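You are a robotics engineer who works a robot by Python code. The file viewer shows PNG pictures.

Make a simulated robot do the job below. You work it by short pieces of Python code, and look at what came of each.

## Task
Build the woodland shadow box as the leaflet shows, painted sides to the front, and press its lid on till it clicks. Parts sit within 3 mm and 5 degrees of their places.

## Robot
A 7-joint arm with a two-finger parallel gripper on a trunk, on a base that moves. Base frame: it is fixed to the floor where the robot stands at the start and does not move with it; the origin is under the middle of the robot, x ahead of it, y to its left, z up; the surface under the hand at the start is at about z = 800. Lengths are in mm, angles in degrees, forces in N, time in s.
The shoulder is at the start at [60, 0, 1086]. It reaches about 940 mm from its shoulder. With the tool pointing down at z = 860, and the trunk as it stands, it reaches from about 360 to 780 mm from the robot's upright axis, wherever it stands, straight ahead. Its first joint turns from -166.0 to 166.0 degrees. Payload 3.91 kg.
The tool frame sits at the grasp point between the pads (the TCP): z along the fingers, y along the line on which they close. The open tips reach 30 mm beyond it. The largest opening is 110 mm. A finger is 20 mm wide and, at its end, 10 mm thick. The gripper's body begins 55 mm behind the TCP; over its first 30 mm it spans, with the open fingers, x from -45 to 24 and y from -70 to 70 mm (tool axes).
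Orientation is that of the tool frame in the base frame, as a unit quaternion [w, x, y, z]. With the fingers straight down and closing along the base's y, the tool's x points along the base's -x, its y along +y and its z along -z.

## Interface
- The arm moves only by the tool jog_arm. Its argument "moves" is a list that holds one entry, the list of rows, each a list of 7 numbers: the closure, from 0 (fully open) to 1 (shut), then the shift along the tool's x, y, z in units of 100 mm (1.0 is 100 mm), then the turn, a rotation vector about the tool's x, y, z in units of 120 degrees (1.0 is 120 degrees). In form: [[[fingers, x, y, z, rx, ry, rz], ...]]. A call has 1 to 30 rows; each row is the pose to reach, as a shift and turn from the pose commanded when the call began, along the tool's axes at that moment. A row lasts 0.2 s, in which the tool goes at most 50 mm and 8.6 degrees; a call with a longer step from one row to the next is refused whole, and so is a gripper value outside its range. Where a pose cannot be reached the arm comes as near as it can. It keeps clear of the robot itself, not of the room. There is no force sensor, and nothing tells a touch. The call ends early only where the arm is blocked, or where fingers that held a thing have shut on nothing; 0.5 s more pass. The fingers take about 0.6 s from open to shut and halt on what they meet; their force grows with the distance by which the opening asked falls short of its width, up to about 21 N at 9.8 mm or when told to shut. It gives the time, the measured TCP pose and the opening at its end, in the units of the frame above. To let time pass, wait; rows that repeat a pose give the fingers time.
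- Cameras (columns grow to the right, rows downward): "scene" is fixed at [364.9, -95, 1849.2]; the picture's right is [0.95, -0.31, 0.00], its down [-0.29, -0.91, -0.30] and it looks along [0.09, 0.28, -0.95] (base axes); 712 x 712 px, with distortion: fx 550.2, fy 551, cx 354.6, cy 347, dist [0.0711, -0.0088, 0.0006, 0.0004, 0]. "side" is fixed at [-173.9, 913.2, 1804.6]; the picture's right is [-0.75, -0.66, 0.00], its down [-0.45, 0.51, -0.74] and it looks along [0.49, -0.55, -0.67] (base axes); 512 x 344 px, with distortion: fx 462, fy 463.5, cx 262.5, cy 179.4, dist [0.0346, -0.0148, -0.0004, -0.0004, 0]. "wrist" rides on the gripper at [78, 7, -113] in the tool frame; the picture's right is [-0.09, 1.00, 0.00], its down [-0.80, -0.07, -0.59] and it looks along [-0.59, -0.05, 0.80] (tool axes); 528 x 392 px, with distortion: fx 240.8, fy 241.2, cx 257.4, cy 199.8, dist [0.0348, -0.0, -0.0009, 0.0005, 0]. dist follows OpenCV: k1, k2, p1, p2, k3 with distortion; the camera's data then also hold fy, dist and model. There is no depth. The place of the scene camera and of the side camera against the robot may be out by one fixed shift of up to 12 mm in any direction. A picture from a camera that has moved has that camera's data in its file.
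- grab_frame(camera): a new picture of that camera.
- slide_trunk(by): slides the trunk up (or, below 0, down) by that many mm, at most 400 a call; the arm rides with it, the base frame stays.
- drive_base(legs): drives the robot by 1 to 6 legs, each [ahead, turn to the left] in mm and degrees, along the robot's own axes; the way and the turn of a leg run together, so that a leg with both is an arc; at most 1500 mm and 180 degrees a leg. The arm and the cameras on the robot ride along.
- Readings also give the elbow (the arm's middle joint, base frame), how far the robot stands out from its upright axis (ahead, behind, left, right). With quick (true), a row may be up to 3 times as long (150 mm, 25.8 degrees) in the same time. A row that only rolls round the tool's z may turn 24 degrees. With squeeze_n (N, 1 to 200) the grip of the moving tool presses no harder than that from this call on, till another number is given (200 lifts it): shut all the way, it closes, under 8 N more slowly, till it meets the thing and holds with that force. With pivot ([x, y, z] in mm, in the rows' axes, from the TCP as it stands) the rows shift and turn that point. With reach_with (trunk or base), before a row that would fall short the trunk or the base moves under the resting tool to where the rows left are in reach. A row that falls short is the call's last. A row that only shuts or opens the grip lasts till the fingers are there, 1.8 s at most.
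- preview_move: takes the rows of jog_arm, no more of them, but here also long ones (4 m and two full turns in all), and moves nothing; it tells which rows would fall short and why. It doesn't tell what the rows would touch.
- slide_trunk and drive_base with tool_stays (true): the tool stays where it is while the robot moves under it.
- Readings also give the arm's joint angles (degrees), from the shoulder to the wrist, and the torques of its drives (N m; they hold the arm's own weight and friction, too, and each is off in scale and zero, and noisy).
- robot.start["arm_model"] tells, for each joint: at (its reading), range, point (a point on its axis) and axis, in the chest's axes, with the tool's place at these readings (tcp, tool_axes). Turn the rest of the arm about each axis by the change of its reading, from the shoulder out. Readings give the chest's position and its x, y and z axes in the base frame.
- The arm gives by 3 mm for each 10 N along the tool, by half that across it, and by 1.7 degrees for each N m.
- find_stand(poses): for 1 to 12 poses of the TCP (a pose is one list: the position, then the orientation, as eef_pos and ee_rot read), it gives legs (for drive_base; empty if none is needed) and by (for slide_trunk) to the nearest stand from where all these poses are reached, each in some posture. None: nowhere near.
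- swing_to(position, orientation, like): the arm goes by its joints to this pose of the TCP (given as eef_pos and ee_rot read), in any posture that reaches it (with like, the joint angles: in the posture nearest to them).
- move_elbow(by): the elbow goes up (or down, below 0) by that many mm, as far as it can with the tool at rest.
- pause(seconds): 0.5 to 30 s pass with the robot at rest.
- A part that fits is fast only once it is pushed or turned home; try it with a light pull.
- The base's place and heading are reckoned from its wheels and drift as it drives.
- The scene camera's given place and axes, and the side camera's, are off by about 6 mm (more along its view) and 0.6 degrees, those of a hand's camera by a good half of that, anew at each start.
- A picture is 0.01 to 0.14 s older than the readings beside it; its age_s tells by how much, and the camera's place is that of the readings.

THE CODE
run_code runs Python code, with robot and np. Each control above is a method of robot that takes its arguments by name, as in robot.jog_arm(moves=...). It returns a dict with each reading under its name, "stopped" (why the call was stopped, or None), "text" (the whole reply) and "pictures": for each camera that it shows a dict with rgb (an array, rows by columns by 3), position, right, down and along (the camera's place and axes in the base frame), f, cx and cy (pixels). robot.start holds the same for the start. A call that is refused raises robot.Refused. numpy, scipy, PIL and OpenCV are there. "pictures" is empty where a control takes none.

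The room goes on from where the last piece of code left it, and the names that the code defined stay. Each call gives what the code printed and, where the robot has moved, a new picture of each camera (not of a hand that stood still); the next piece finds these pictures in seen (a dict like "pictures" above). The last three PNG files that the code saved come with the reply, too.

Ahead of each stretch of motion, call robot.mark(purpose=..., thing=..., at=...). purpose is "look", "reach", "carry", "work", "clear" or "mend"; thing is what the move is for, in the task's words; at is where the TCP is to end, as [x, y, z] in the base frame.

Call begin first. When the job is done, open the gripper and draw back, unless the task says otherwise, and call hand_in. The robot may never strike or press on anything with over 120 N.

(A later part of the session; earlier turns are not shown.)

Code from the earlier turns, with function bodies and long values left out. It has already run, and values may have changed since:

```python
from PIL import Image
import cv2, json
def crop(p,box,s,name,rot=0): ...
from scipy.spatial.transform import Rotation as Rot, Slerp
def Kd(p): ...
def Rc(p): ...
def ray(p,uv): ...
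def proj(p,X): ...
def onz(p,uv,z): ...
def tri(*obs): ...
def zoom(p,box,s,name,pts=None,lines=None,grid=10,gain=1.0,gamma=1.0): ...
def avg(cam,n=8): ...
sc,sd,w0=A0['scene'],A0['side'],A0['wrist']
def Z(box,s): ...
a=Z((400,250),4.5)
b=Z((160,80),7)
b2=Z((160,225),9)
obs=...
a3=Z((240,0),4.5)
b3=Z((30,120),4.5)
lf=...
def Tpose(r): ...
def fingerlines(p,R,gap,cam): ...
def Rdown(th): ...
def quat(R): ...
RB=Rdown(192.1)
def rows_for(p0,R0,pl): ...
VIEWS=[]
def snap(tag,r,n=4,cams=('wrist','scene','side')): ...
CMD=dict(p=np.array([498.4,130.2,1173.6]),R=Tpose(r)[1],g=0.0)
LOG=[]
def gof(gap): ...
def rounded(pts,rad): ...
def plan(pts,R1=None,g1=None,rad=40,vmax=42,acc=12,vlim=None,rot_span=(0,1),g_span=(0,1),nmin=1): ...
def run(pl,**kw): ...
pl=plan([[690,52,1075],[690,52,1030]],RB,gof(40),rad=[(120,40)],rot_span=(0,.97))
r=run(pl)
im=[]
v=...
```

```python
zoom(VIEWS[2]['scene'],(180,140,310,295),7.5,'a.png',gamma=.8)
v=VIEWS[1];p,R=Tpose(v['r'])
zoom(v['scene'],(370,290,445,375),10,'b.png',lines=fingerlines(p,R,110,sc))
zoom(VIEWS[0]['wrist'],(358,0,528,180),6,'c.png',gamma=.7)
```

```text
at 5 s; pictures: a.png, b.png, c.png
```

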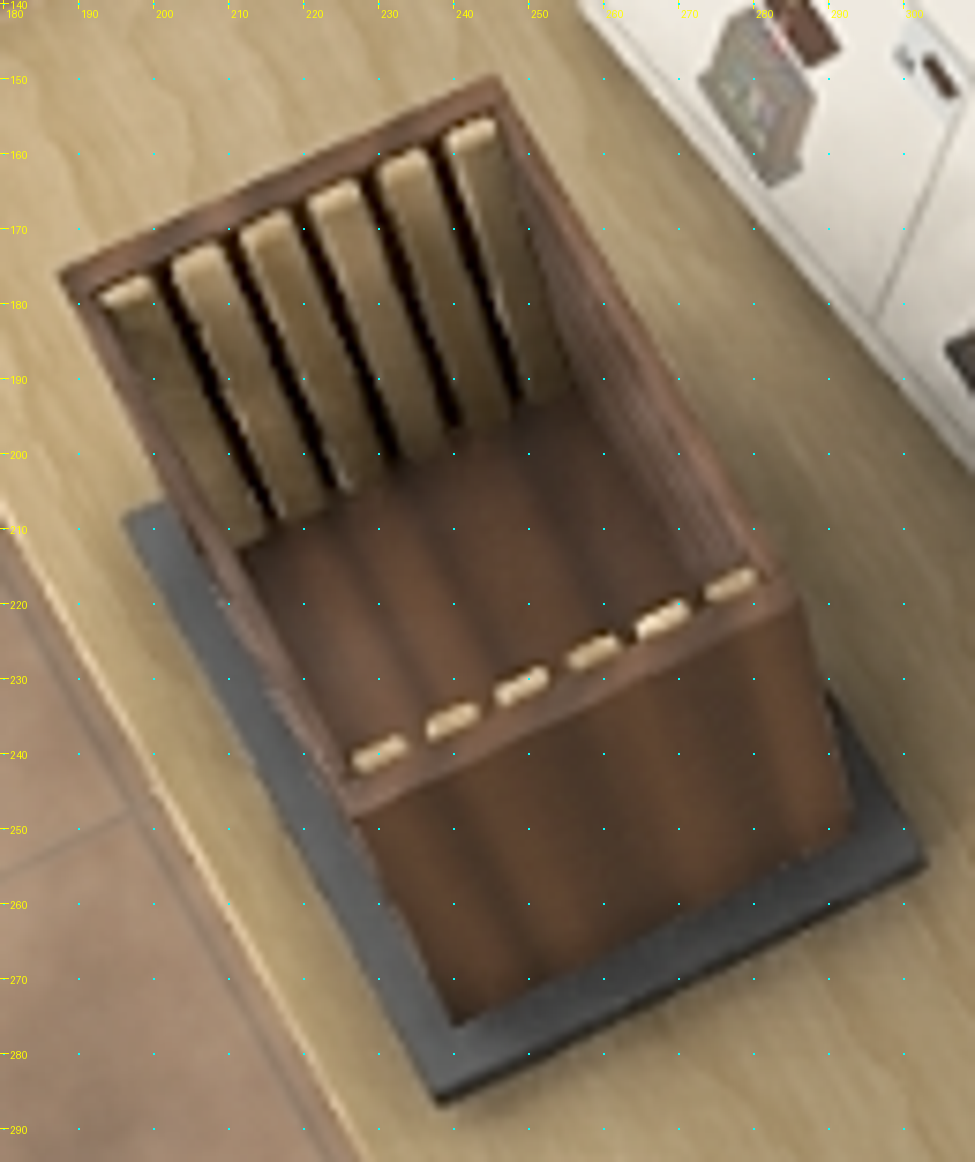

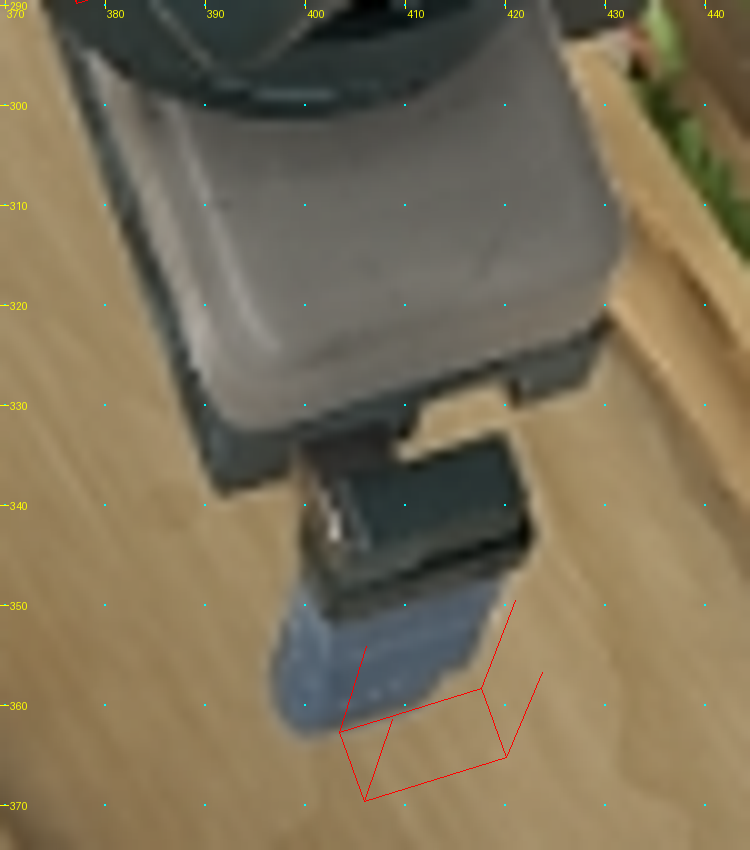

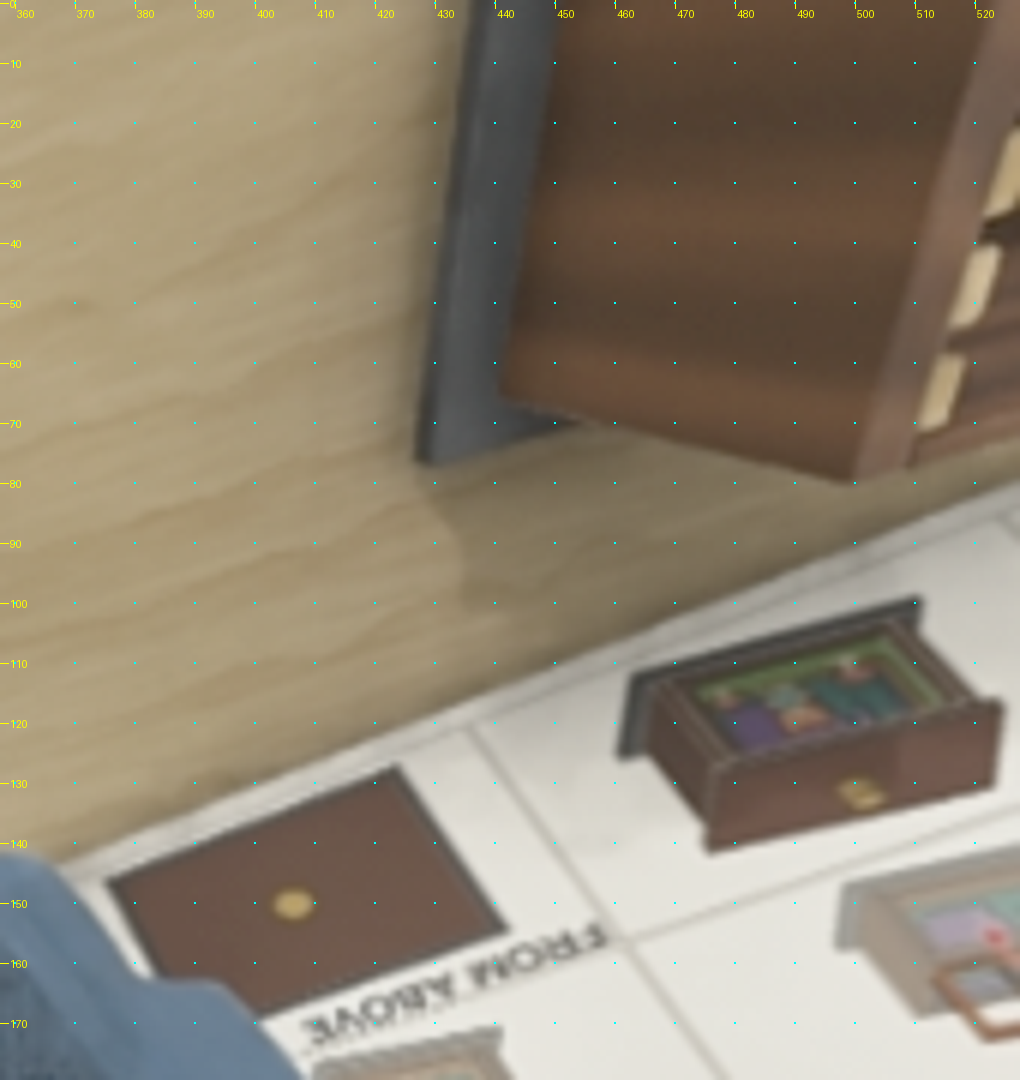

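```python
MT=np.array([78.2,7.1,-113.4]); 
MR=Rot.from_matrix([ (Rc(v['wrist'])@Tpose(v['r'])[1]).T for v in VIEWS]).mean().as_matrix()  # cam axes in tool frame (columns)
PAR={};PRI={}
def par(n,val,sig):
    PAR[n]=np.atleast_1d(np.array(val,float)).copy(); PRI[n]=(PAR[n].copy(),np.broadcast_to(np.array(sig,float),PAR[n].shape).copy())
def rv(x): return cv2.Rodrigues(np.radians(np.array(x,float)))[0]
def viewmeas(v):
    p,R=Tpose(v['r']); wv=v['wrist']; R2=Rc(wv).T@MR.T; p2=wv['position']-R2@MT
    return (p+p2)/2,Rot.from_matrix([R,R2]).mean().as_matrix()
def addview(i):
    v=VIEWS[i]; v['pm'],v['Rm']=viewmeas(v); par('v%d'%i,np.zeros(6),[.5,.5,.5,.1,.1,.1] if i else [3,3,.5,.1,.1,.4])
for i in range(3): addview(i)
par('sc',np.zeros(6),[9,9,11,.6,.6,.6]); par('sd',np.zeros(6),[9,9,9,.6,.6,.6]); par('wm',np.zeros(6),[3,3,4,.35,.35,.35])
par('fing',[9.5,29.5,0],[1,1.0,.7])
par('pdim',[148,3.5,940,112],[5,1,20,10])
for n,xy in dict(green=(655,217),blue=(690,52),orange=(726,-111),teal=(469,90),purple=(505,-74)).items(): par(n,[*xy,12,0,0,0],[30,30,3,3,.2,.05])
par('lid',[810,156,830,19,0,0],[30,30,30,5,.05,.05]); par('ldim',[135,175,22],[20,20,10])
par('box',[335,505,950,12],[30,30,30,5]); par('bdim',[125,168,120,19,73,2,15,6],[20,20,20,3,5,5,8,4]) # D,W,H,pitch,rib l,rib top below rim,plinth margin,plinth th
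par('tz',815,30)
def tool(P,i):
    d=P['v%d'%i]; return VIEWS[i]['pm']+d[:3],rv(d[3:])@VIEWS[i]['Rm']
RSC,RSD=Rc(sc),Rc(sd)
def campose(P,c):
    if c=='sc': return sc['position']+P['sc'][:3],rv(P['sc'][3:])@RSC.T,sc
    if c=='sd': return sd['position']+P['sd'][:3],rv(P['sd'][3:])@RSD.T,sd
    p,R=tool(P,c); return p+R@(MT+P['wm'][:3]),R@rv(P['wm'][3:])@MR,w0
def cal(c,i=None):
    o,R,k=campose(PAR,c); d=dict(k); d.update(position=o,right=R[:,0],down=R[:,1],along=R[:,2])
    d['rgb']=VIEWS[c]['wrist']['rgb'] if not isinstance(c,str) else VIEWS[-1 if i is None else i][{'sc':'scene','sd':'side'}[c]]['rgb']
    return d
def fproj(o,R,k,X):
    Y=(X-o)@R; x=Y[...,0]/Y[...,2]; y=Y[...,1]/Y[...,2]; k1,k2,p1,p2,_=k['dist']; r2=x*x+y*y; m=1+k1*r2+k2*r2*r2
    return np.stack([k['f']*(x*m+2*p1*x*y+p2*(r2+2*x*x))+k['cx'],k['fy']*(y*m+p1*(r2+2*y*y)+2*p2*x*y)+k['cy']],-1)
def Rz(a): 
    a=np.radians(a); return np.array([[np.cos(a),-np.sin(a),0],[np.sin(a),np.cos(a),0],[0,0,1]])
def panelT(P,n):
    q=P[n]; return np.array([q[0],q[1],P['pdim'][2]+q[4]]),Rz(q[2])@rv([q[5],q[3],0])
def pan(n,sn,sl,d=0):
    def f(P):
        o,R=panelT(P,n); return o+R@np.array([sn*P['pdim'][1]/2,sl*P['pdim'][0]/2,-d])
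    return f
def lidp(sn,sl,k=0):
    return lambda P:P['lid'][:3]+Rz(P['lid'][3])@rv([*P['lid'][4:],0])@(np.array([sn/2,sl/2,k])*P['ldim'])
def boxw(P,x): return P['box'][:3]+Rz(P['box'][3])@np.array(x)
def boxp(sn,sl,h=0): return lambda P:boxw(P,np.array([sn/2,sl/2,-h])*P['bdim'][:3])
def plinth(sn,sl,h=0): return lambda P:boxw(P,[sn*(P['bdim'][0]/2+P['bdim'][6]),sl*(P['bdim'][1]/2+P['bdim'][6]),-P['bdim'][2]-h*P['bdim'][7]])
def rib(k,sl): return lambda P:boxw(P,[(k-2.5)*P['bdim'][3],sl*P['bdim'][4],-P['bdim'][5]])
def fing(i,sx,sy,out=0):
    def f(P):
        p,R=tool(P,i); return p+R@np.array([sx*P['fing'][0],sy*(VIEWS[i]['r']['finger_gap']/2+P['fing'][2]+out),P['fing'][1]])
    return f
def free(n,x,ontable=False):
    par(n,x[:2] if ontable else x,100)
    return (lambda P:np.r_[P[n],P['tz']]) if ontable else (lambda P:P[n])
OBS=[];EDG={}
def ob(name,f,c,uv,s=.5): OBS.append((name,f,c,np.array(uv,float),s))
w1a=Z((60,10),5.5);w1b=Z((150,120),5.5);w2c=Z((70,0),4.5);w2d=Z((368,40),5.5);sb=Z((180,140),7.5);w0b=Z((358,0),6)
for n in ['green','blue','orange','teal','purple']:
    for s_,sl in (('L',1),('R',-1)):
        o=obs[n+s_]; ob(n+s_,pan(n,0,sl),'sc',o['sc'],.6); ob(n+s_,pan(n,0,sl),'sd',o['sd'],.6)
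        if 'w' in o and n+s_!='greenR': ob(n+s_,pan(n,1,sl),0,o['w'],.7)
ob('tealL',pan('teal',1,1),1,w1a(1216,212));ob('tealR',pan('teal',1,-1),1,w1a(631,432));ob('purpleL',pan('purple',1,1),1,w1a(566,460));ob('purpleR',pan('purple',0,-1),1,w1a(62,627))
ob('blueR',pan('blue',1,-1),1,w1b(221,520));ob('blueL',pan('blue',1,1),1,w1b(633,416));ob('greenR',pan('green',1,-1),1,w1b(686,403));ob('orangeL',pan('orange',1,1),1,w1b(174,533))
ob('blueR',pan('blue',1,-1),2,w2c(756,86));ob('blueL',pan('blue',1,1),2,w2c(845,867));ob('greenR',pan('green',1,-1),2,w2c(857,929))
ob('tealR',pan('teal',-1,-1),2,w2d(743,372));ob('tealRb',pan('teal',1,-1),2,w2d(714,374));ob('purpleL',pan('purple',-1,1),2,w2d(818,232));ob('purpleLb',pan('purple',1,1),2,w2d(788,234))
for c_,uv in (('sc',a(598,284)),('sd',b(229,449)),(1,w1b(720,543)),(2,w2c(407,748))): ob('knob',lidp(0,0,1),c_,uv,.3)
for (sn,sl),L in {(1,-1):[('sc',a(842,376)),('sd',b(206,349)),(2,w2c(66,473))],(-1,-1):[('sc',a(607,556)),(2,w2c(514,371)),(1,w1b(470,462))],(1,1):[('sc',a(556,65)),(1,w1b(950,549)),(2,w2c(371,959))],(-1,1):[('sc',a(325,232))]}.items():
    for c_,uv in L: ob('lid%d%d'%(sn,sl),lidp(sn,sl),c_,uv,.6)
for (sn,sl),L in {(-1,1):[('sc',sb(57,273)),('sd',b2(527,765))],(1,1):[('sc',sb(496,73)),('sd',b2(95,543))],(1,-1):[('sc',sb(799,598)),('sd',b2(485,81)),(0,w0b(853,486))],(-1,-1):[('sc',sb(352,820)),('sd',b2(866,254))]}.items():
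    for c_,uv in L: ob('box%d%d'%(sn,sl),boxp(sn,sl),c_,uv,.5)
ob('bb',boxp(-1,-1,1),'sc',sb(455,1027));ob('bb',boxp(1,-1,1),'sc',sb(857,830));ob('bb',boxp(1,-1,1),0,w0b(497,395));ob('bb',boxp(-1,1,1),'sd',b2(532,1024))
ob('pl',plinth(-1,1),'sc',sb(121,515));ob('pl',plinth(-1,-1,1),'sc',sb(440,1108));ob('pl',plinth(1,-1,1),'sc',sb(929,864));ob('pl',plinth(1,-1,1),0,w0b(414,461));ob('pl',plinth(1,-1),0,w0b(431,466));ob('pl',plinth(-1,-1),'sd',b2(944,520));ob('pl',plinth(1,1),'sd',b2(80,832))
for k,uv in enumerate([(379,755),(452,720),(522,685),(594,651),(663,619),(731,584)]): ob('ribR%d'%k,rib(k,-1),'sc',sb(*uv),.3 if 0<k<5 else .6)
for k,uv in enumerate([(483,702),(416,667),(351,632),(289,599),(226,566),(164,533)]): ob('ribL%d'%k,rib(k,1),'sd',b2(*uv),.3 if 0<k<5 else .6)
ob('ribR4',rib(4,-1),0,w0b(975,286));ob('ribR5',rib(5,-1),0,w0b(941,392),.8)
f=free('tNR',[410,-290],True);ob('tNR',f,'sc',(413.5,629),1);ob('tNR',f,'sd',(367.3,138.3),1);ob('tNR',f,0,(36,103.5),1)
f=free('tFR',[990,-165],True);ob('tFR',f,'sc',(692,450),1);ob('tFR',f,'sd',b(447,100),1)
for k in ['TR','BR']:
    f=free('lf'+k,tri((sc,lf[k][0]),(sd,lf[k][1]))[0]); ob('lf'+k,f,'sc',lf[k][0],.7); ob('lf'+k,f,'sd',lf[k][1],.7)
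ob('lfBR',f,1,(367,94),1.2)
f=free('dot',[550,410,870]); ob('dot',f,'sc',a3(547,1075),.4);ob('dot',f,'sd',b3(721,469),.4);ob('dot',f,0,w0b(293,905),.4);ob('dot',f,1,(425,91),.7)
for sx,sy,uv in ((1,-1,(110,212)),(-1,-1,(158,350)),(1,1,(1092,128)),(-1,1,(1072,283))): ob('f1',fing(1,sx,sy),1,w1b(*uv),.7)
for sx,sy,uv in ((1,-1,(701,694)),(-1,-1,(721,815)),(1,1,(992,669)),(-1,1,(990,785))): ob('f2',fing(2,sx,sy),2,w2c(*uv),.7 if sx>0 else 1.2)
ob('fsc0',fing(0,0,-1,9.5),'sc',Z((285,300),10)(432,858),.8);ob('fsc1',fing(1,0,-1,9.5),'sc',Z((370,290),10)(362,724),.8)
z0=Z((270,50),12); ob('fsd0',fing(0,0,1,9.5),'sd',z0(198,892),.7);ob('fsd0',fing(0,0,-1),'sd',z0(558,638),.7)
z2=Z((213,70),9); ob('fsd2',fing(2,-1,-1,4),'sd',z2(172,290),.7);ob('fsd2',fing(2,-1,1,4),'sd',z2(293,332),.7)
def resid(P,detail=False):
    cp={};out=[]
    for name,f,c_,uv,s in OBS:
        if c_ not in cp: cp[c_]=campose(P,c_)
        out.append((fproj(*cp[c_],f(P))-uv)/s)
    for key,(fa,fb,c_,rays,s) in EDG.items():
        if c_ not in cp: cp[c_]=campose(P,c_)
        o,R,k=cp[c_]; A=(fa(P)-o)@R; B=(fb(P)-o)@R
        n=np.array([A[1]*B[2]-A[2]*B[1],A[2]*B[0]-A[0]*B[2],A[0]*B[1]-A[1]*B[0]]); out.append(rays@n/np.hypot(n[0],n[1])*k['f']/s)
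    for f in EXTRA.values(): out.append(np.atleast_1d(f(P)))
    return out if detail else np.concatenate(out)
EXTRA={'plinth':lambda P:(P['box'][2]-P['bdim'][2]-P['bdim'][7]-P['tz'][0])/.5}
SIG={}
def solve(show=None,thr=2.5,iters=8):
    names=list(PAR); idx=np.cumsum([0]+[len(PAR[n]) for n in names])
    un=lambda x:{n:x[idx[i]:idx[i+1]] for i,n in enumerate(names)}
    x=np.concatenate([PAR[n] for n in names]); m=np.concatenate([PRI[n][0] for n in names]); s=np.concatenate([PRI[n][1] for n in names])
    for it in range(iters):
        r0=resid(un(x))
        if it in (0,1,3):
            J=np.empty((len(r0),len(x)))
            for j in range(len(x)):
                y=x.copy(); y[j]+=1e-4; J[:,j]=(resid(un(y))-r0)/1e-4
        wt=1/np.sqrt(1+(r0/2)**2)
        H=J.T@(J*wt[:,None])+np.diag(1/s**2); x=x-np.linalg.solve(H,J.T@(wt*r0)+(x-m)/s**2)
    PAR.update(un(x)); SIG.update(un(np.sqrt(np.diag(np.linalg.inv(H)))))
    print('rms',np.sqrt(np.mean(resid(PAR)**2)))
    for n in (show or names): print(n,PAR[n],'+-',SIG[n])
    rr=resid(PAR,True)
    for o,e in zip([(o[0],o[2]) for o in OBS]+list(EDG)+list(EXTRA),rr):
        if np.abs(e).max()>thr: print('  out',o,e)
import time; t=time.time(); solve(); print(time.time()-t)
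```

```text
rms 0.5946377439309981
v0 [ 0.41  0.86 -0.01 -0.05 -0.01  0.06] +- [0.89 0.93 0.45 0.08 0.09 0.13]
v1 [-0.21  0.05  0.01  0.03 -0.01  0.01] +- [0.46 0.46 0.44 0.09 0.09 0.08]
v2 [ 0.13 -0.05  0.05 -0.01  0.   -0.03] +- [0.47 0.46 0.45 0.1  0.09 0.08]
sc [11.77 -3.11 -9.77 -0.39  0.17  0.32] +- [1.88 2.17 2.71 0.13 0.11 0.16]
sd [ 6.49 -4.44 -1.45  0.36  0.33  0.11] +- [3.87 4.4  3.8  0.14 0.14 0.17]
wm [-3.45 -0.53  3.61  0.11 -0.28  0.14] +- [0.59 0.39 1.21 0.1  0.12 0.14]
fing [ 9.58 29.08  0.67] +- [0.2  0.96 0.27]
pdim [150.31   3.8  923.6  112.  ] +- [ 0.52  0.33  1.33 10.  ]
green [657.3  216.65  12.58  -0.08  -0.    -0.  ] +- [0.79 0.76 0.42 2.99 0.2  0.05]
blue [694.49  51.61  12.22   0.21  -0.01  -0.01] +- [0.6  0.59 0.25 2.98 0.19 0.05]
orange [ 731.28 -114.36   12.57    0.02   -0.     -0.  ] +- [1.12 1.02 0.48 3.   0.2  0.05]
teal [471.04  88.2   12.68   0.28  -0.07   0.01] +- [0.68 0.64 0.26 2.91 0.19 0.05]
purple [508.18 -77.58  12.47   0.04   0.09   0.01] +- [0.8  0.82 0.27 2.91 0.19 0.05]
lid [815.21 156.79 812.82  18.98   0.    -0.  ] +- [0.96 0.87 2.   0.25 0.05 0.05]
ldim [134.97 182.91  23.57] +- [0.98 0.96 0.88]
box [336.37 507.33 935.91  11.61] +- [1.5  1.69 1.68 0.21]
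bdim [121.22 169.67 123.59  18.93  73.46   0.05  14.09  10.19] +- [0.68 0.85 0.93 0.16 0.74 1.12 0.32 1.26]
tz [801.99] +- [2.18]
tNR [ 415.51 -295.57] +- [1.82 2.16]
tFR [ 996.9  -166.83] +- [2.72 2.14]
lfTR [ 695.67  378.59 1064.47] +- [1.72 1.67 2.38]
lfBR [553.53 326.66 806.43] +- [1.49 1.54 3.07]
dot [548.25 404.98 844.56] +- [1.19 1.33 2.02]
  out ('box-11', 'sd') [-5.69 -0.49]
1.350466251373291
at 5 s; pictures: none, as the robot has not moved
```

```python
OBS[:]=[o for o in OBS if not (o[0]=='box-11' and o[2]=='sd')]
def toolcam():
    R=rv(PAR['wm'][3:])@MR; d=dict(w0); d.update(position=MT+PAR['wm'][:3],right=R[:,0],down=R[:,1],along=R[:,2]); return d
def onplane(p,uv,x0,n):
    v=ray(p,uv); o=p['position']; return o+v*((np.array(x0)-o)@n)/(v@n)
tc=toolcam()
for uv in [(608,797),(558,808),(640,697),(1096,762),(1142,768),(1060,668),(462,1045)]: print(uv,onplane(tc,w2c(*uv),[8,0,0],np.array([1.,0,0])))
o,R=panelT(PAR,'teal'); print('teal bar',R.T@(onplane(cal(2),w2d(594,416),o+2*R[:,0],R[:,0])-o), R.T@(onplane(cal(2),w2d(336,240),o+2*R[:,0],R[:,0])-o))
G=np.array([694.5,51.6,938.0])
BIAS=np.array([-1.1,-1.0,-0.3])
robot.mark(purpose='reach',thing='blue sky panel',at=G.tolist())
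r=run(plan([G-BIAS+[0,0,40],G-BIAS],Rdown(192.4),gof(22),rad=20,vmax=25,acc=8,rot_span=(0,.6)))
v=snap('atblue',r); addview(len(VIEWS)-1)
def panlines(cam,n):
    L=[[(1,1,0),(1,-1,0),(-1,-1,0),(-1,1,0),(1,1,0)]]+[[(sn,sl,0),(sn,sl,90)] for sn in(1,-1) for sl in (1,-1)]
    return [proj(cam,[pan(n,*x)(PAR) for x in l]) for l in L]
cw=cal(3); zoom(cw,(170,0,350,240),5,'a.png',lines=panlines(cw,'blue')+panlines(cw,'green'))
```

```text
(608, 797) [  8.   -29.27   5.26]
(558, 808) [  8.   -35.16   3.52]
(640, 697) [  8.   -29.58  32.85]
(1096, 762) [ 8.   30.26  4.55]
(1142, 768) [ 8.   35.2   2.31]
(1060, 668) [ 8.   30.03 30.94]
(462, 1045) [  8.   -35.07 -37.63]
teal bar [  2.   -63.58 -18.02] [   2.    -74.97 -102.32]
rows 7 stopped None t 6.8 cmd [695.6  52.6 938.3] meas-cmd [-0.1 -1.9 -0.2] rot [-0.18  0.14 -0.22] gap 22.5
  q [2.0, 37.7, 10.5, 98.4, -9.3, 45.0, -89.3] tau [-0.5, -21.29, 0.3, -6.47, -0.07, -0.25, 0.14] chest [107.0, 1.1, 1086.5]
at 7 s; pictures: scene, wrist, side, a.png
```

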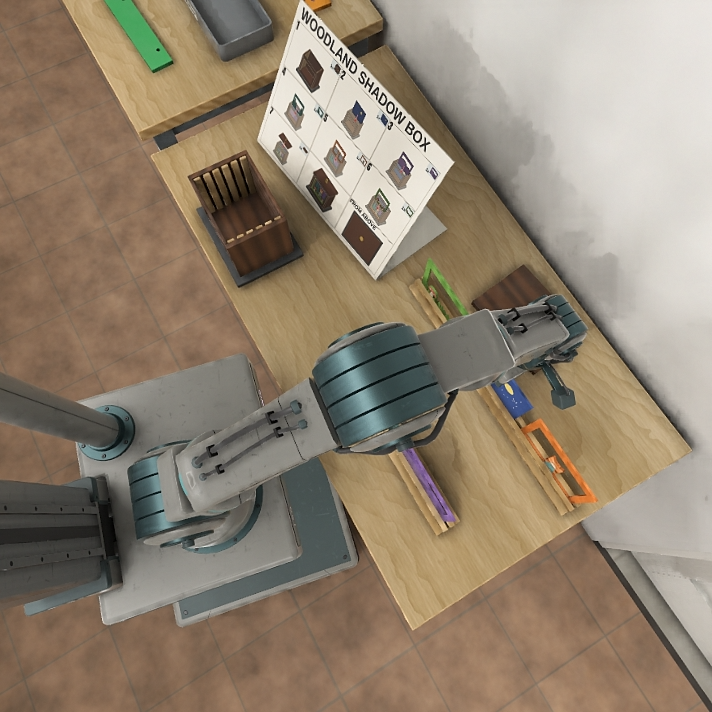

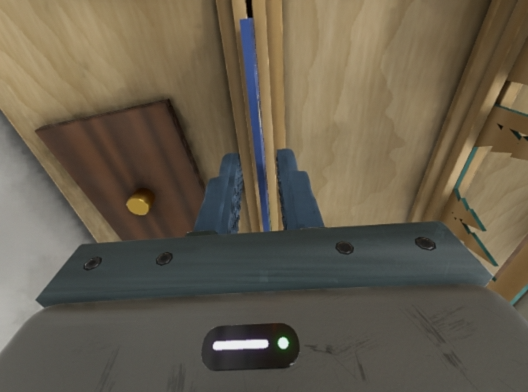

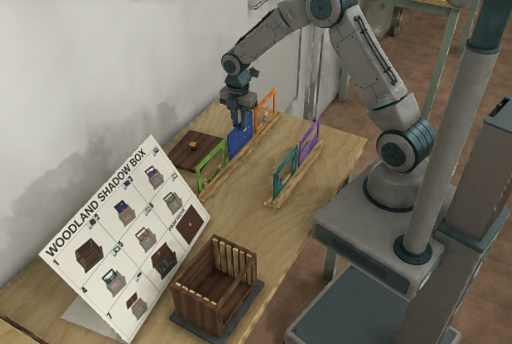

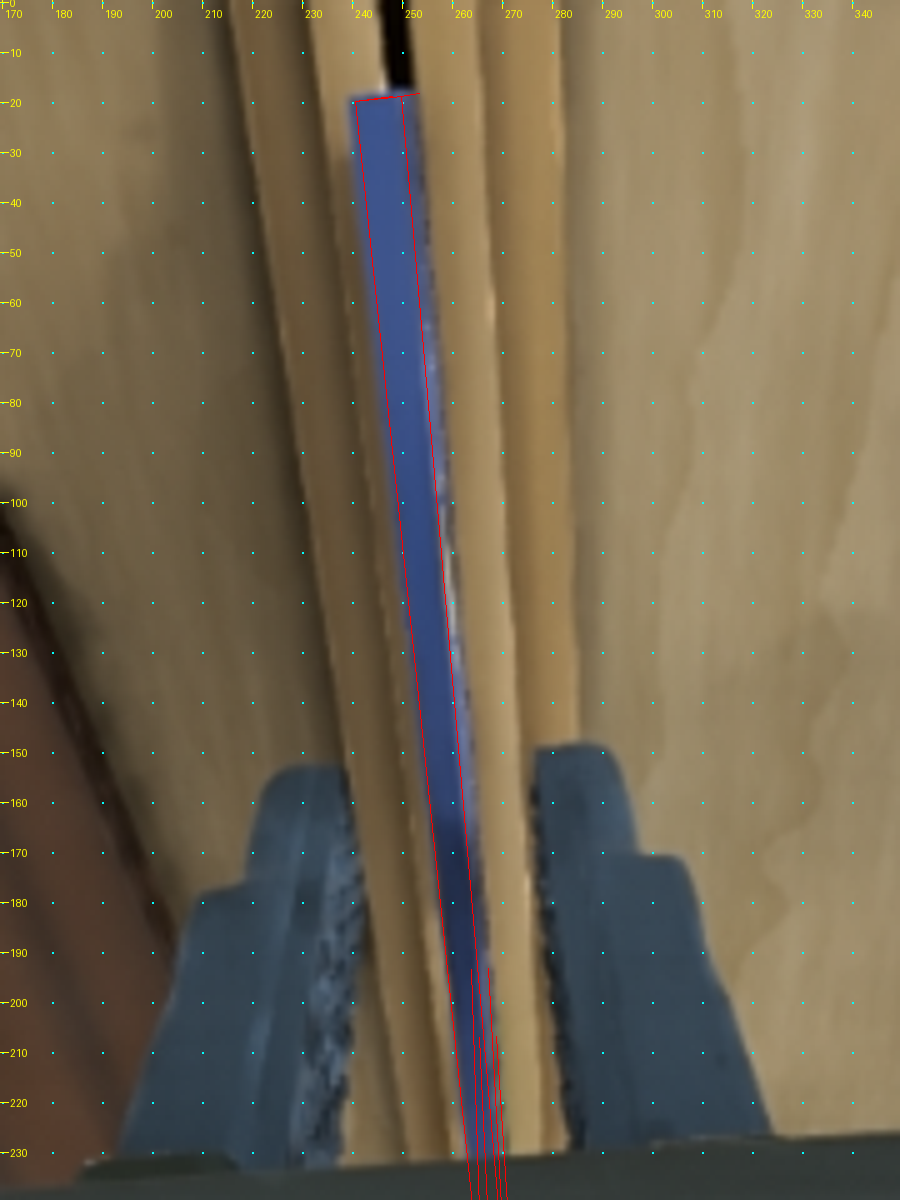

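```python
z=Z((170,0),5)
ob('blueR',pan('blue',1,-1),3,z(347,96),.5)
ob('f3',fing(3,1,-1),3,z(345,766),.7);ob('f3',fing(3,1,1),3,z(535,747),.7)
def blob(cam,uv,rad,score,thr=.5):
    im=cam['rgb'].astype(float); u,v=int(round(uv[0])),int(round(uv[1])); u0,v0=max(u-rad,0),max(v-rad,0)
    s=score(im[v0:v+rad+1,u0:u+rad+1]); s=cv2.resize(s,None,fx=8,fy=8,interpolation=cv2.INTER_CUBIC)
    lo=np.median(s); hi=np.percentile(s,98); m=(s>lo+thr*(hi-lo)).astype(np.uint8)
    n,lab,st,cen=cv2.connectedComponentsWithStats(m); cen=(cen+.5)/8-.5+[u0,v0]
    k=1+np.argmin([np.linalg.norm(cen[j]-uv)+(1e3 if st[j,4]<200 else 0) for j in range(1,n)]); return cen[k]
gold=lambda im:im[...,0]+im[...,1]-im[...,2]
cw=cal(3); uv=proj(cw,lidp(0,0,1)(PAR))[0]; k=blob(cw,uv,18,gold); print(uv,k); ob('knob',lidp(0,0,1),3,k,.3)
solve(['wm','blue','pdim','v3','lid','box'])
def intool(i,n):
    p,R=tool(PAR,i); o,Rp=panelT(PAR,n); return R.T@(o-p),np.degrees(Rot.from_matrix(R.T@Rp@Rdown(180)).as_rotvec())
print(intool(3,'blue'))
robot.mark(purpose='reach',thing='blue sky panel',at=G.tolist())
r=run([(1.0,CMD['p'],CMD['R'])]); v=snap('gripblue',r); addview(4)
cw=cal(4); zoom(cw,(170,0,350,240),5,'a.png',lines=panlines(cw,'blue'))
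```

```text
[139.02 205.8 ] [137.52 205.72]
rms 0.45571612610192763
wm [-3.44 -0.62  3.75  0.1  -0.32  0.13] +- [0.54 0.35 1.17 0.1  0.12 0.14]
blue [694.92  51.57  12.19   0.17  -0.01  -0.  ] +- [0.47 0.48 0.24 2.98 0.19 0.05]
pdim [150.34   3.78 923.53 112.  ] +- [ 0.47  0.33  1.27 10.  ]
v3 [-0.37  0.13 -0.16 -0.01  0.04  0.04] +- [0.38 0.38 0.46 0.1  0.09 0.09]
lid [815.9  156.82 812.72  18.96   0.01   0.  ] +- [0.74 0.79 1.83 0.25 0.05 0.05]
box [336.96 507.58 935.87  11.55] +- [1.43 1.63 1.63 0.21]
(array([-0.52,  0.34, 14.53]), array([ 0.09, -0.12,  0.05]))
rows 1 stopped None t 7.4 cmd [695.6  52.6 938.3] meas-cmd [-0.1 -1.9  0. ] rot [-0.18  0.14 -0.22] gap 3.3
  q [2.0, 37.7, 10.5, 98.3, -9.3, 45.0, -89.3] tau [-0.34, -20.23, 0.48, -6.84, 0.0, -0.07, 0.09] chest [107.0, 1.0, 1086.6]
at 7 s; pictures: scene, wrist, side, a.png
```

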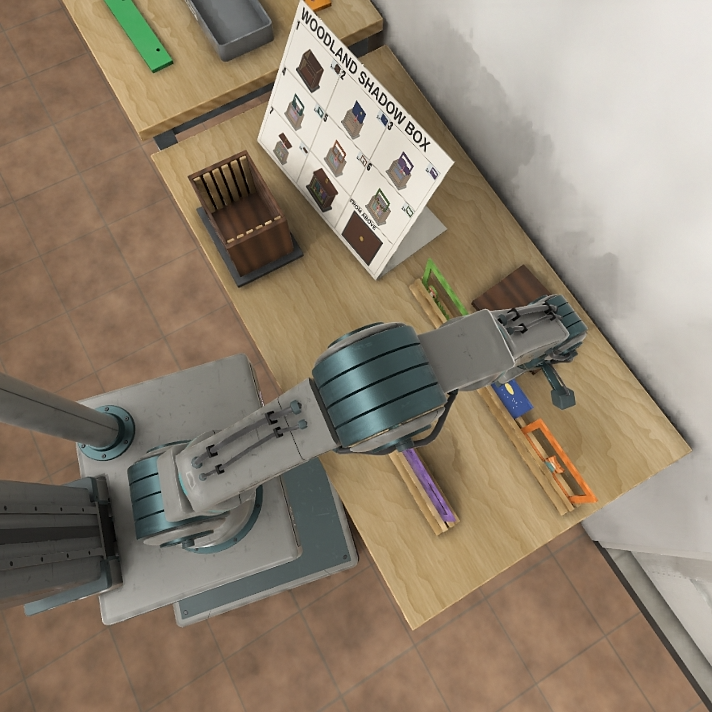

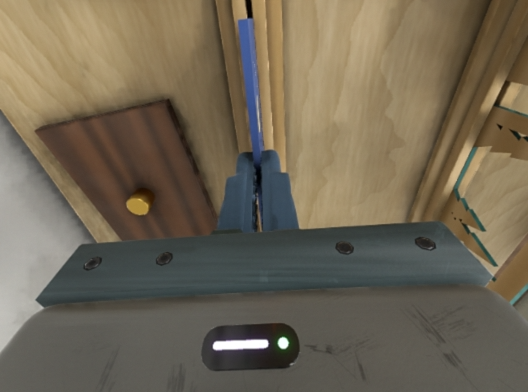

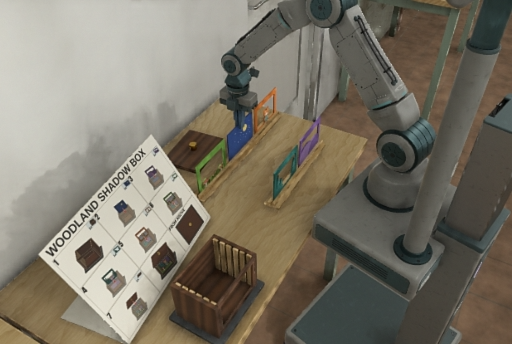

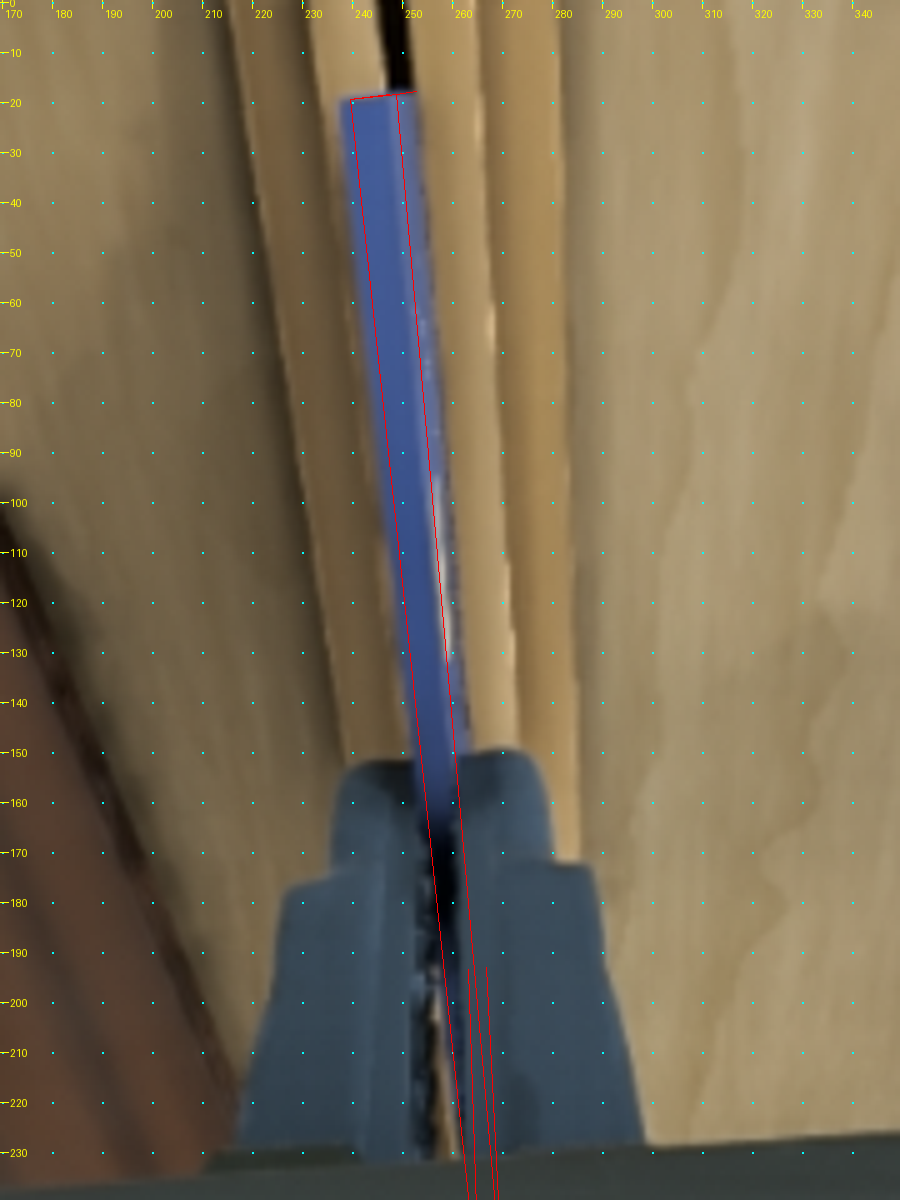

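```python
def slotpos(k): return boxw(PAR,[(k-2)*PAR['bdim'][3],0,0])   # k=0 front .. 4 back
nrack=Rz(12.4)[:,0]
BIAS=np.array([-.6,-1.2,-0.2])
def clearance(pl,others,start=None):
    ps=np.array([CMD['p'] if start is None else start]+[x[1] for x in pl]); ps=np.concatenate([np.linspace(ps[i],ps[i+1],8) for i in range(len(ps)-1)])
    out={}
    for n in others:
        o,R=panelT(PAR,n); d=(ps-o)@R
        e=np.stack([np.maximum(np.abs(d[:,0])-4,0),np.maximum(np.abs(d[:,1])-150,0),np.maximum(d[:,2]-131,0)],1); out[n]=round(float(np.linalg.norm(e,axis=1).min()),1)
    d=(ps-PAR['box'][:3])@Rz(PAR['box'][3]); e=np.stack([np.maximum(np.abs(d[:,0])-63,0),np.maximum(np.abs(d[:,1])-160,0),np.maximum(d[:,2]-131,0)],1); out['box']=round(float(np.linalg.norm(e,axis=1).min()),1)
    return out
T=slotpos(4); T[2]=1088; T-=BIAS
c0=CMD['p'].copy()
pl=plan([c0+[0,0,75],c0-45*nrack+[0,0,158],T],Rdown(191.75),rad=[(40,45),(45,90)],rot_span=(.3,.9),vlim=lambda s,p:14 if s<25 else 99)
print(len(pl),clearance(pl,['green','orange','teal','purple']),robot.preview_move(moves=rows_for(CMD['p'],CMD['R'],pl))['text'])
robot.mark(purpose='carry',thing='blue sky panel',at=T.tolist())
r=run(pl); v=snap('blue over box',r); addview(5)
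def boxlines(cam):
    L=[[boxp(*x)(PAR) for x in [(1,1),(1,-1),(-1,-1),(-1,1),(1,1)]]]
    D,W,H,pi,rl,rt=PAR['bdim'][:6]
    for k in range(5):
        for sl in (1,-1): L.append([boxw(PAR,[(k-2)*pi,sl*(rl+d),-rt]) for d in (-5,5)])
    return [proj(cam,np.concatenate([np.linspace(l[i],l[i+1],8) for i in range(len(l)-1)])) for l in L]
cw=cal(5); zoom(cw,(200,0,380,190),6,'a.png',lines=boxlines(cw),gamma=.8)
zoom(cal('sd'),(140,170,280,330),7,'b.png',gamma=.8)
```

```text
21 {'green': 18.4, 'orange': 20.9, 'teal': 91.0, 'purple': 140.2, 'box': 21.3} every row is in reach
rows 21 stopped None t 12.2 cmd [ 374.73  516.38 1088.2 ] meas-cmd [-1.73  0.82 -1.4 ] rot [ 0.09 -0.07 -0.14] gap 3.3
  q [-49.3, 32.0, 28.2, 84.2, -15.7, 67.6, -21.9] tau [-0.47, -20.27, 1.57, -7.7, -0.02, -0.2, 0.14] chest [106.9, 1.2, 1086.5]
at 12 s; pictures: scene, wrist, side, a.png, b.png
```

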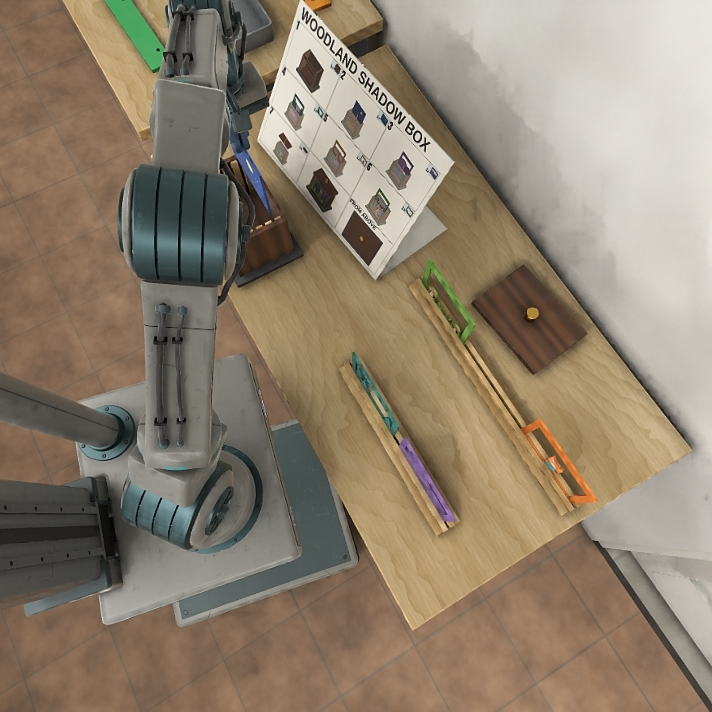

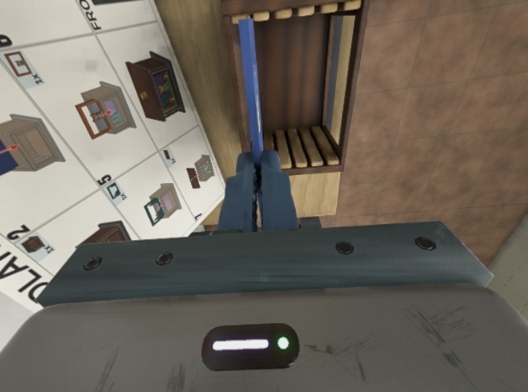

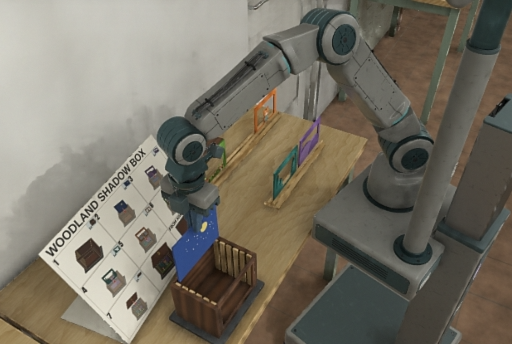

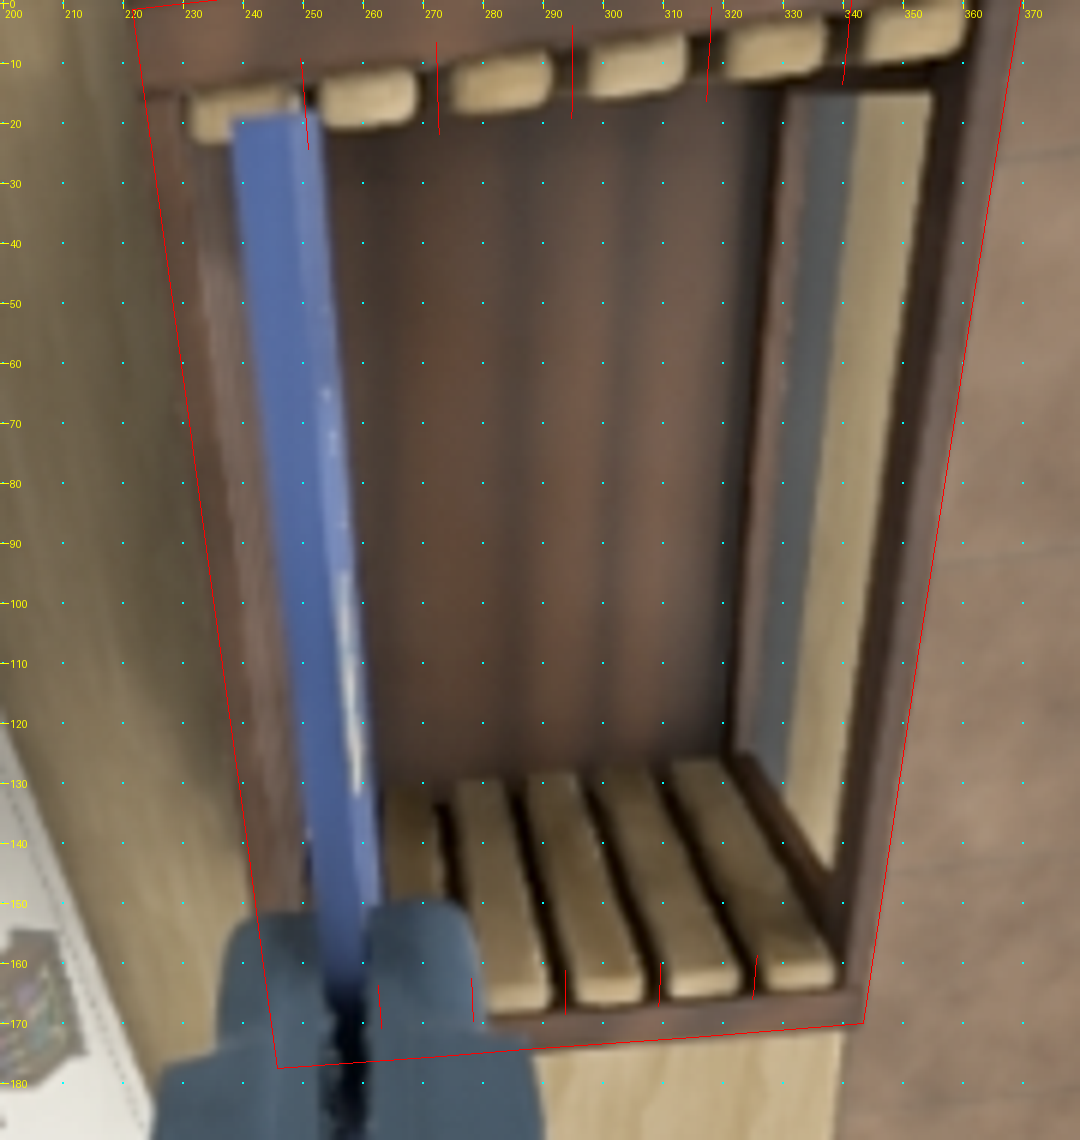

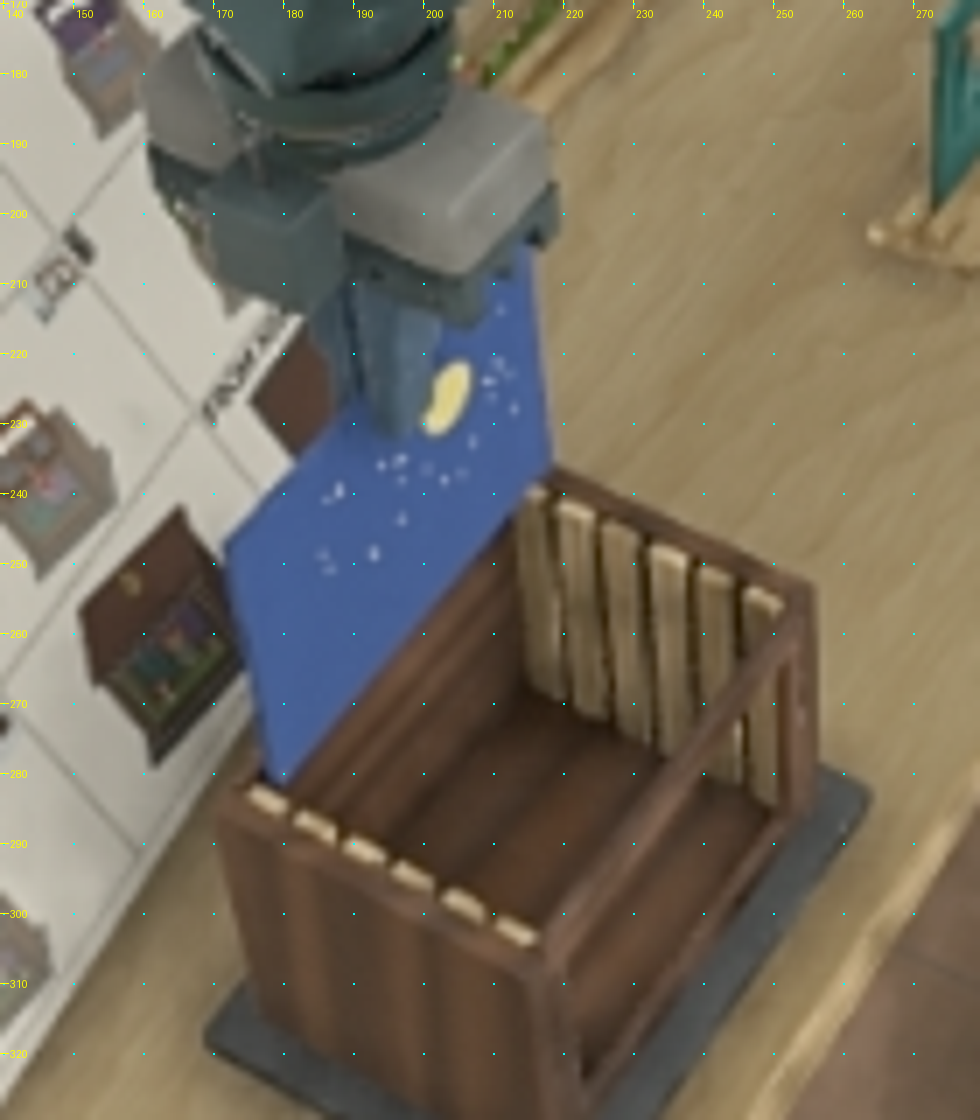

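```python
from scipy.ndimage import map_coordinates
def edgepts(cam,A,B,rng=2.0,step=2.0,score=None,sign=0):
    ua,ub=proj(cam,[A,B]); n=max(3,int(np.linalg.norm(ub-ua)/step)); U=proj(cam,np.linspace(A,B,n))
    d=(ub-ua)/np.linalg.norm(ub-ua); nr=np.array([d[1],-d[0]]); im=cam['rgb'].astype(float)
    im=255*(im/255)**1.0
    if score is not None: im=score(im)[...,None]
    ts=np.arange(-rng-1.5,rng+1.51,.1); out=[]
    ok=(U[:,0]>3)&(U[:,1]>2)&(U[:,0]<im.shape[1]-4)&(U[:,1]<im.shape[0]-4); U=U[ok]
    if not len(U): return np.zeros((0,2))
    XY=U[:,None,:]+ts[None,:,None]*nr
    pr=np.stack([map_coordinates(im[...,k],[XY[...,1],XY[...,0]],order=3,mode='nearest') for k in range(im.shape[2])],-1)
    df=pr[:,10:]-pr[:,:-10]; tg=ts[5:-5]
    g=np.linalg.norm(df,axis=2) if not sign else np.maximum(sign*df.sum(2),0)
    for j in range(len(U)):
        m=np.abs(tg)<=rng; k=np.argmax(g[j]*m)
        if g[j,k]<5 or abs(tg[k])>rng-.15: continue
        sel=np.abs(tg-tg[k])<=.8; wt=np.maximum(g[j,sel]-.6*g[j,k],0); out.append(U[j]+nr*(tg[sel]@wt/wt.sum()))
    return np.array(out)
def addedge(key,c,fa,fb,t0=.1,t1=.9,s=.3,i=None,**kw):
    cam=cal(c,i); A,B=fa(PAR),fb(PAR); pts=edgepts(cam,A+(B-A)*t0,A+(B-A)*t1,**kw)
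    if len(pts)<2: print('no edge',key); return []
    K,d=Kd(cam); N=cv2.undistortPoints(pts[:,None,:],K,d)[:,0]
    vx,vy,x0,y0=cv2.fitLine((N*cam['f']).astype(np.float32),cv2.DIST_HUBER,0.3,.001,.001).ravel()
    dv=np.array([vx,vy],float); c0=np.array([x0,y0],float)/cam['f']; t=(N-c0)@dv
    tt=[t.mean()] if np.ptp(t)*cam['f']<12 else [t.mean()-1.3*t.std(),t.mean()+1.3*t.std()]
    EDG[(key,c,i)]=(fa,fb,c,np.array([np.r_[c0+x*dv,1] for x in tt]),s); return list(pts)
par('rdim',[13.6,6],[2,2]) # rib width, depth
def ribc(k,sl,sn,so,dz=0): return lambda P:boxw(P,[(k-2.5)*P['bdim'][3]+sn*P['rdim'][0]/2,sl*(P['bdim'][4]+so*P['rdim'][1]/2),-P['bdim'][5]-dz])
def addribs(i,near,far,s=.3):
    pts=[]
    for sl,ks in ((-1,near),(1,far)):
        for k in ks:
            for sn in (-1,1):
                if (k,sn) in ((0,-1),(5,1)): continue
                pts+=addedge(('ribs',k,sl,sn),i,ribc(k,sl,sn,-1),ribc(k,sl,sn,1),.3,.7,s=s,step=.7)
            for so in ((-1,1) if sl<0 else (1,)): pts+=addedge(('ribe',k,sl,so),i,ribc(k,sl,-1,so),ribc(k,sl,1,so),.25,.75,s=s*1.3,step=1)
    return pts
pts=addribs(5,[0,1,2,3,4],[0,1,2])
EDG.pop((('ribs',4,-1,1),5,None))
pts+=addedge('boxfront',5,boxp(-1,-1),boxp(-1,1),.1,.95)+addedge('boxleft',5,boxp(-1,1),boxp(1,1),.08,.5)+addedge('boxback',5,boxp(1,-1),boxp(1,1),.05,.75)
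# held panel
def heldT(P,i,h):
    p,R=tool(P,i); q=P[h]; return p+R@q[:3],R@rv(q[3:])@Rdown(180).T
def held(i,h,sn,sl,b): 
    def f(P):
        o,R=heldT(P,i,h); return o+R@np.array([sn*P['pdim'][1]/2,sl*P['pdim'][0]/2,-b*P['pdim'][3]])
    return f
par('hblue',[-.5,0,14.5,0,0,0],[1,.15,1,.5,.5,.3])
zs=Z((140,170),7)
ob('hb',held(5,'hblue',0,1,0),'sd',zs(226,547),.5);ob('hb',held(5,'hblue',-1,1,1),'sd',zs(281,789),.6);ob('hb',held(5,'hblue',-1,-1,1),'sd',zs(556,465),.5)
solve(['box','bdim','rdim','hblue','pdim','wm','v5'])
bl=lambda im:im[...,2]-im[...,0]
pts+=addedge('htop',5,held(5,'hblue',1,-1,0),held(5,'hblue',1,1,0),.03,.36,s=.25)
pts+=addedge('hbot',5,held(5,'hblue',-1,-1,1),held(5,'hblue',-1,1,1),.05,.7,s=.25)
pts+=addedge('hend',5,held(5,'hblue',1,-1,0),held(5,'hblue',-1,-1,0),.25,.75,s=.25,step=1)
ps=[]
for key,fa,fb,t0,t1 in [('hb',(-1,-1,1),(-1,1,1),.1,.9),('hr',(-1,-1,0),(-1,-1,1),.2,.9),('hl',(1,1,0),(1,1,1),.1,.9),('ht',(1,1,0),(1,-1,0),.05,.35)]:
    ps+=addedge(key,'sd',held(5,'hblue',*fa),held(5,'hblue',*fb),t0,t1,i=5,s=.25)
for key,fa,fb in [('bR',(1,-1),(-1,-1)),('bFRv',(-1,-1,0),(-1,-1,.7)),('bBLv',(1,1,0),(1,1,.7)),('bB',(1,-1),(1,1))]: ps+=addedge(key,'sd',boxp(*fa),boxp(*fb),i=2,s=.25,rng=1.5)
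pc=[]
for key,fa,fb in [('bL',(1,1),(-1,1)),('bB',(1,-1),(1,1)),('bF',(-1,1),(-1,0.2))]: pc+=addedge(key,'sc',boxp(*fa),boxp(*fb),i=2,s=.25,rng=1.5)
solve(['box','bdim','rdim','hblue','pdim','wm','v5','fing'])
def rel(i,h,k):
    for sl in (-1,1):
        for b_ in (1,0):
            print('  end',sl,'bottom' if b_ else 'top   ',Rz(PAR['box'][3]).T@(held(i,h,0,sl,b_)(PAR)-slotpos(k)))
rel(5,'hblue',4)
def heldlines(cam,i,h):
    L=[[(sn,1,0),(sn,-1,0),(sn,-1,1),(sn,1,1),(sn,1,0)] for sn in (1,-1)]
    return [proj(cam,[held(i,h,*x)(PAR) for x in l]) for l in L]
cw=cal(5); zoom(cw,(200,0,380,190),6,'a.png',lines=boxlines(cw)+heldlines(cw,5,'hblue'),pts=pts,gamma=.8)
c_=cal('sd');zoom(c_,(140,170,280,330),7,'b.png',gamma=.8,lines=boxlines(c_)+heldlines(c_,5,'hblue'),pts=ps)
c_=cal('sc');zoom(c_,(200,90,310,260),7,'c.png',gamma=.8,lines=boxlines(c_)+heldlines(c_,5,'hblue'))
```

```text
no edge ('ribe', 0, -1, 1)
rms 0.44439424622106344
box [337.38 507.88 936.67  11.43] +- [0.57 0.64 1.22 0.11]
bdim [121.35 170.02 123.77  19.    72.67   1.58  13.99  10.21] +- [0.41 0.59 0.87 0.08 0.24 0.45 0.3  1.25]
rdim [13.46  5.29] +- [0.17 0.18]
hblue [-0.64 -0.   14.47 -0.08 -0.06  0.09] +- [0.8  0.15 0.92 0.43 0.4  0.27]
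pdim [150.37   3.8  923.49 116.64] +- [0.36 0.33 1.15 2.37]
wm [-3.42 -0.64  3.77  0.07 -0.32  0.15] +- [0.51 0.33 1.03 0.09 0.11 0.1 ]
v5 [-0.05 -0.05 -0.22 -0.01  0.    0.02] +- [0.47 0.48 0.46 0.09 0.1  0.09]
rms 0.5029473377463932
box [337.26 507.71 936.61  11.45] +- [0.56 0.61 1.07 0.1 ]
bdim [121.61 170.15 123.5   19.01  72.65   1.45  13.85  10.35] +- [0.33 0.49 0.8  0.08 0.21 0.4  0.29 1.24]
rdim [13.47  5.3 ] +- [0.17 0.18]
hblue [-0.73 -0.06 14.41 -0.01 -0.11  0.01] +- [0.34 0.13 0.85 0.15 0.28 0.14]
pdim [150.35   3.84 923.35 116.18] +- [0.34 0.26 1.06 1.18]
wm [-3.53 -0.65  3.76  0.05 -0.28  0.15] +- [0.47 0.3  0.93 0.09 0.1  0.09]
v5 [-0.01 -0.01 -0.08 -0.04  0.03  0.05] +- [0.47 0.47 0.45 0.09 0.09 0.08]
fing [ 9.58 29.16  0.64] +- [0.19 0.84 0.2 ]
  out ('bF', 'sc', 2) [0.18 3.57]
  end -1 bottom [ -0.68 -72.36  19.62]
  end -1 top    [ -0.59 -72.72 135.8 ]
  end 1 bottom [-1.34 77.99 20.07]
  end 1 top    [ -1.24  77.63 136.26]
at 12 s; pictures: a.png, b.png, c.png
```

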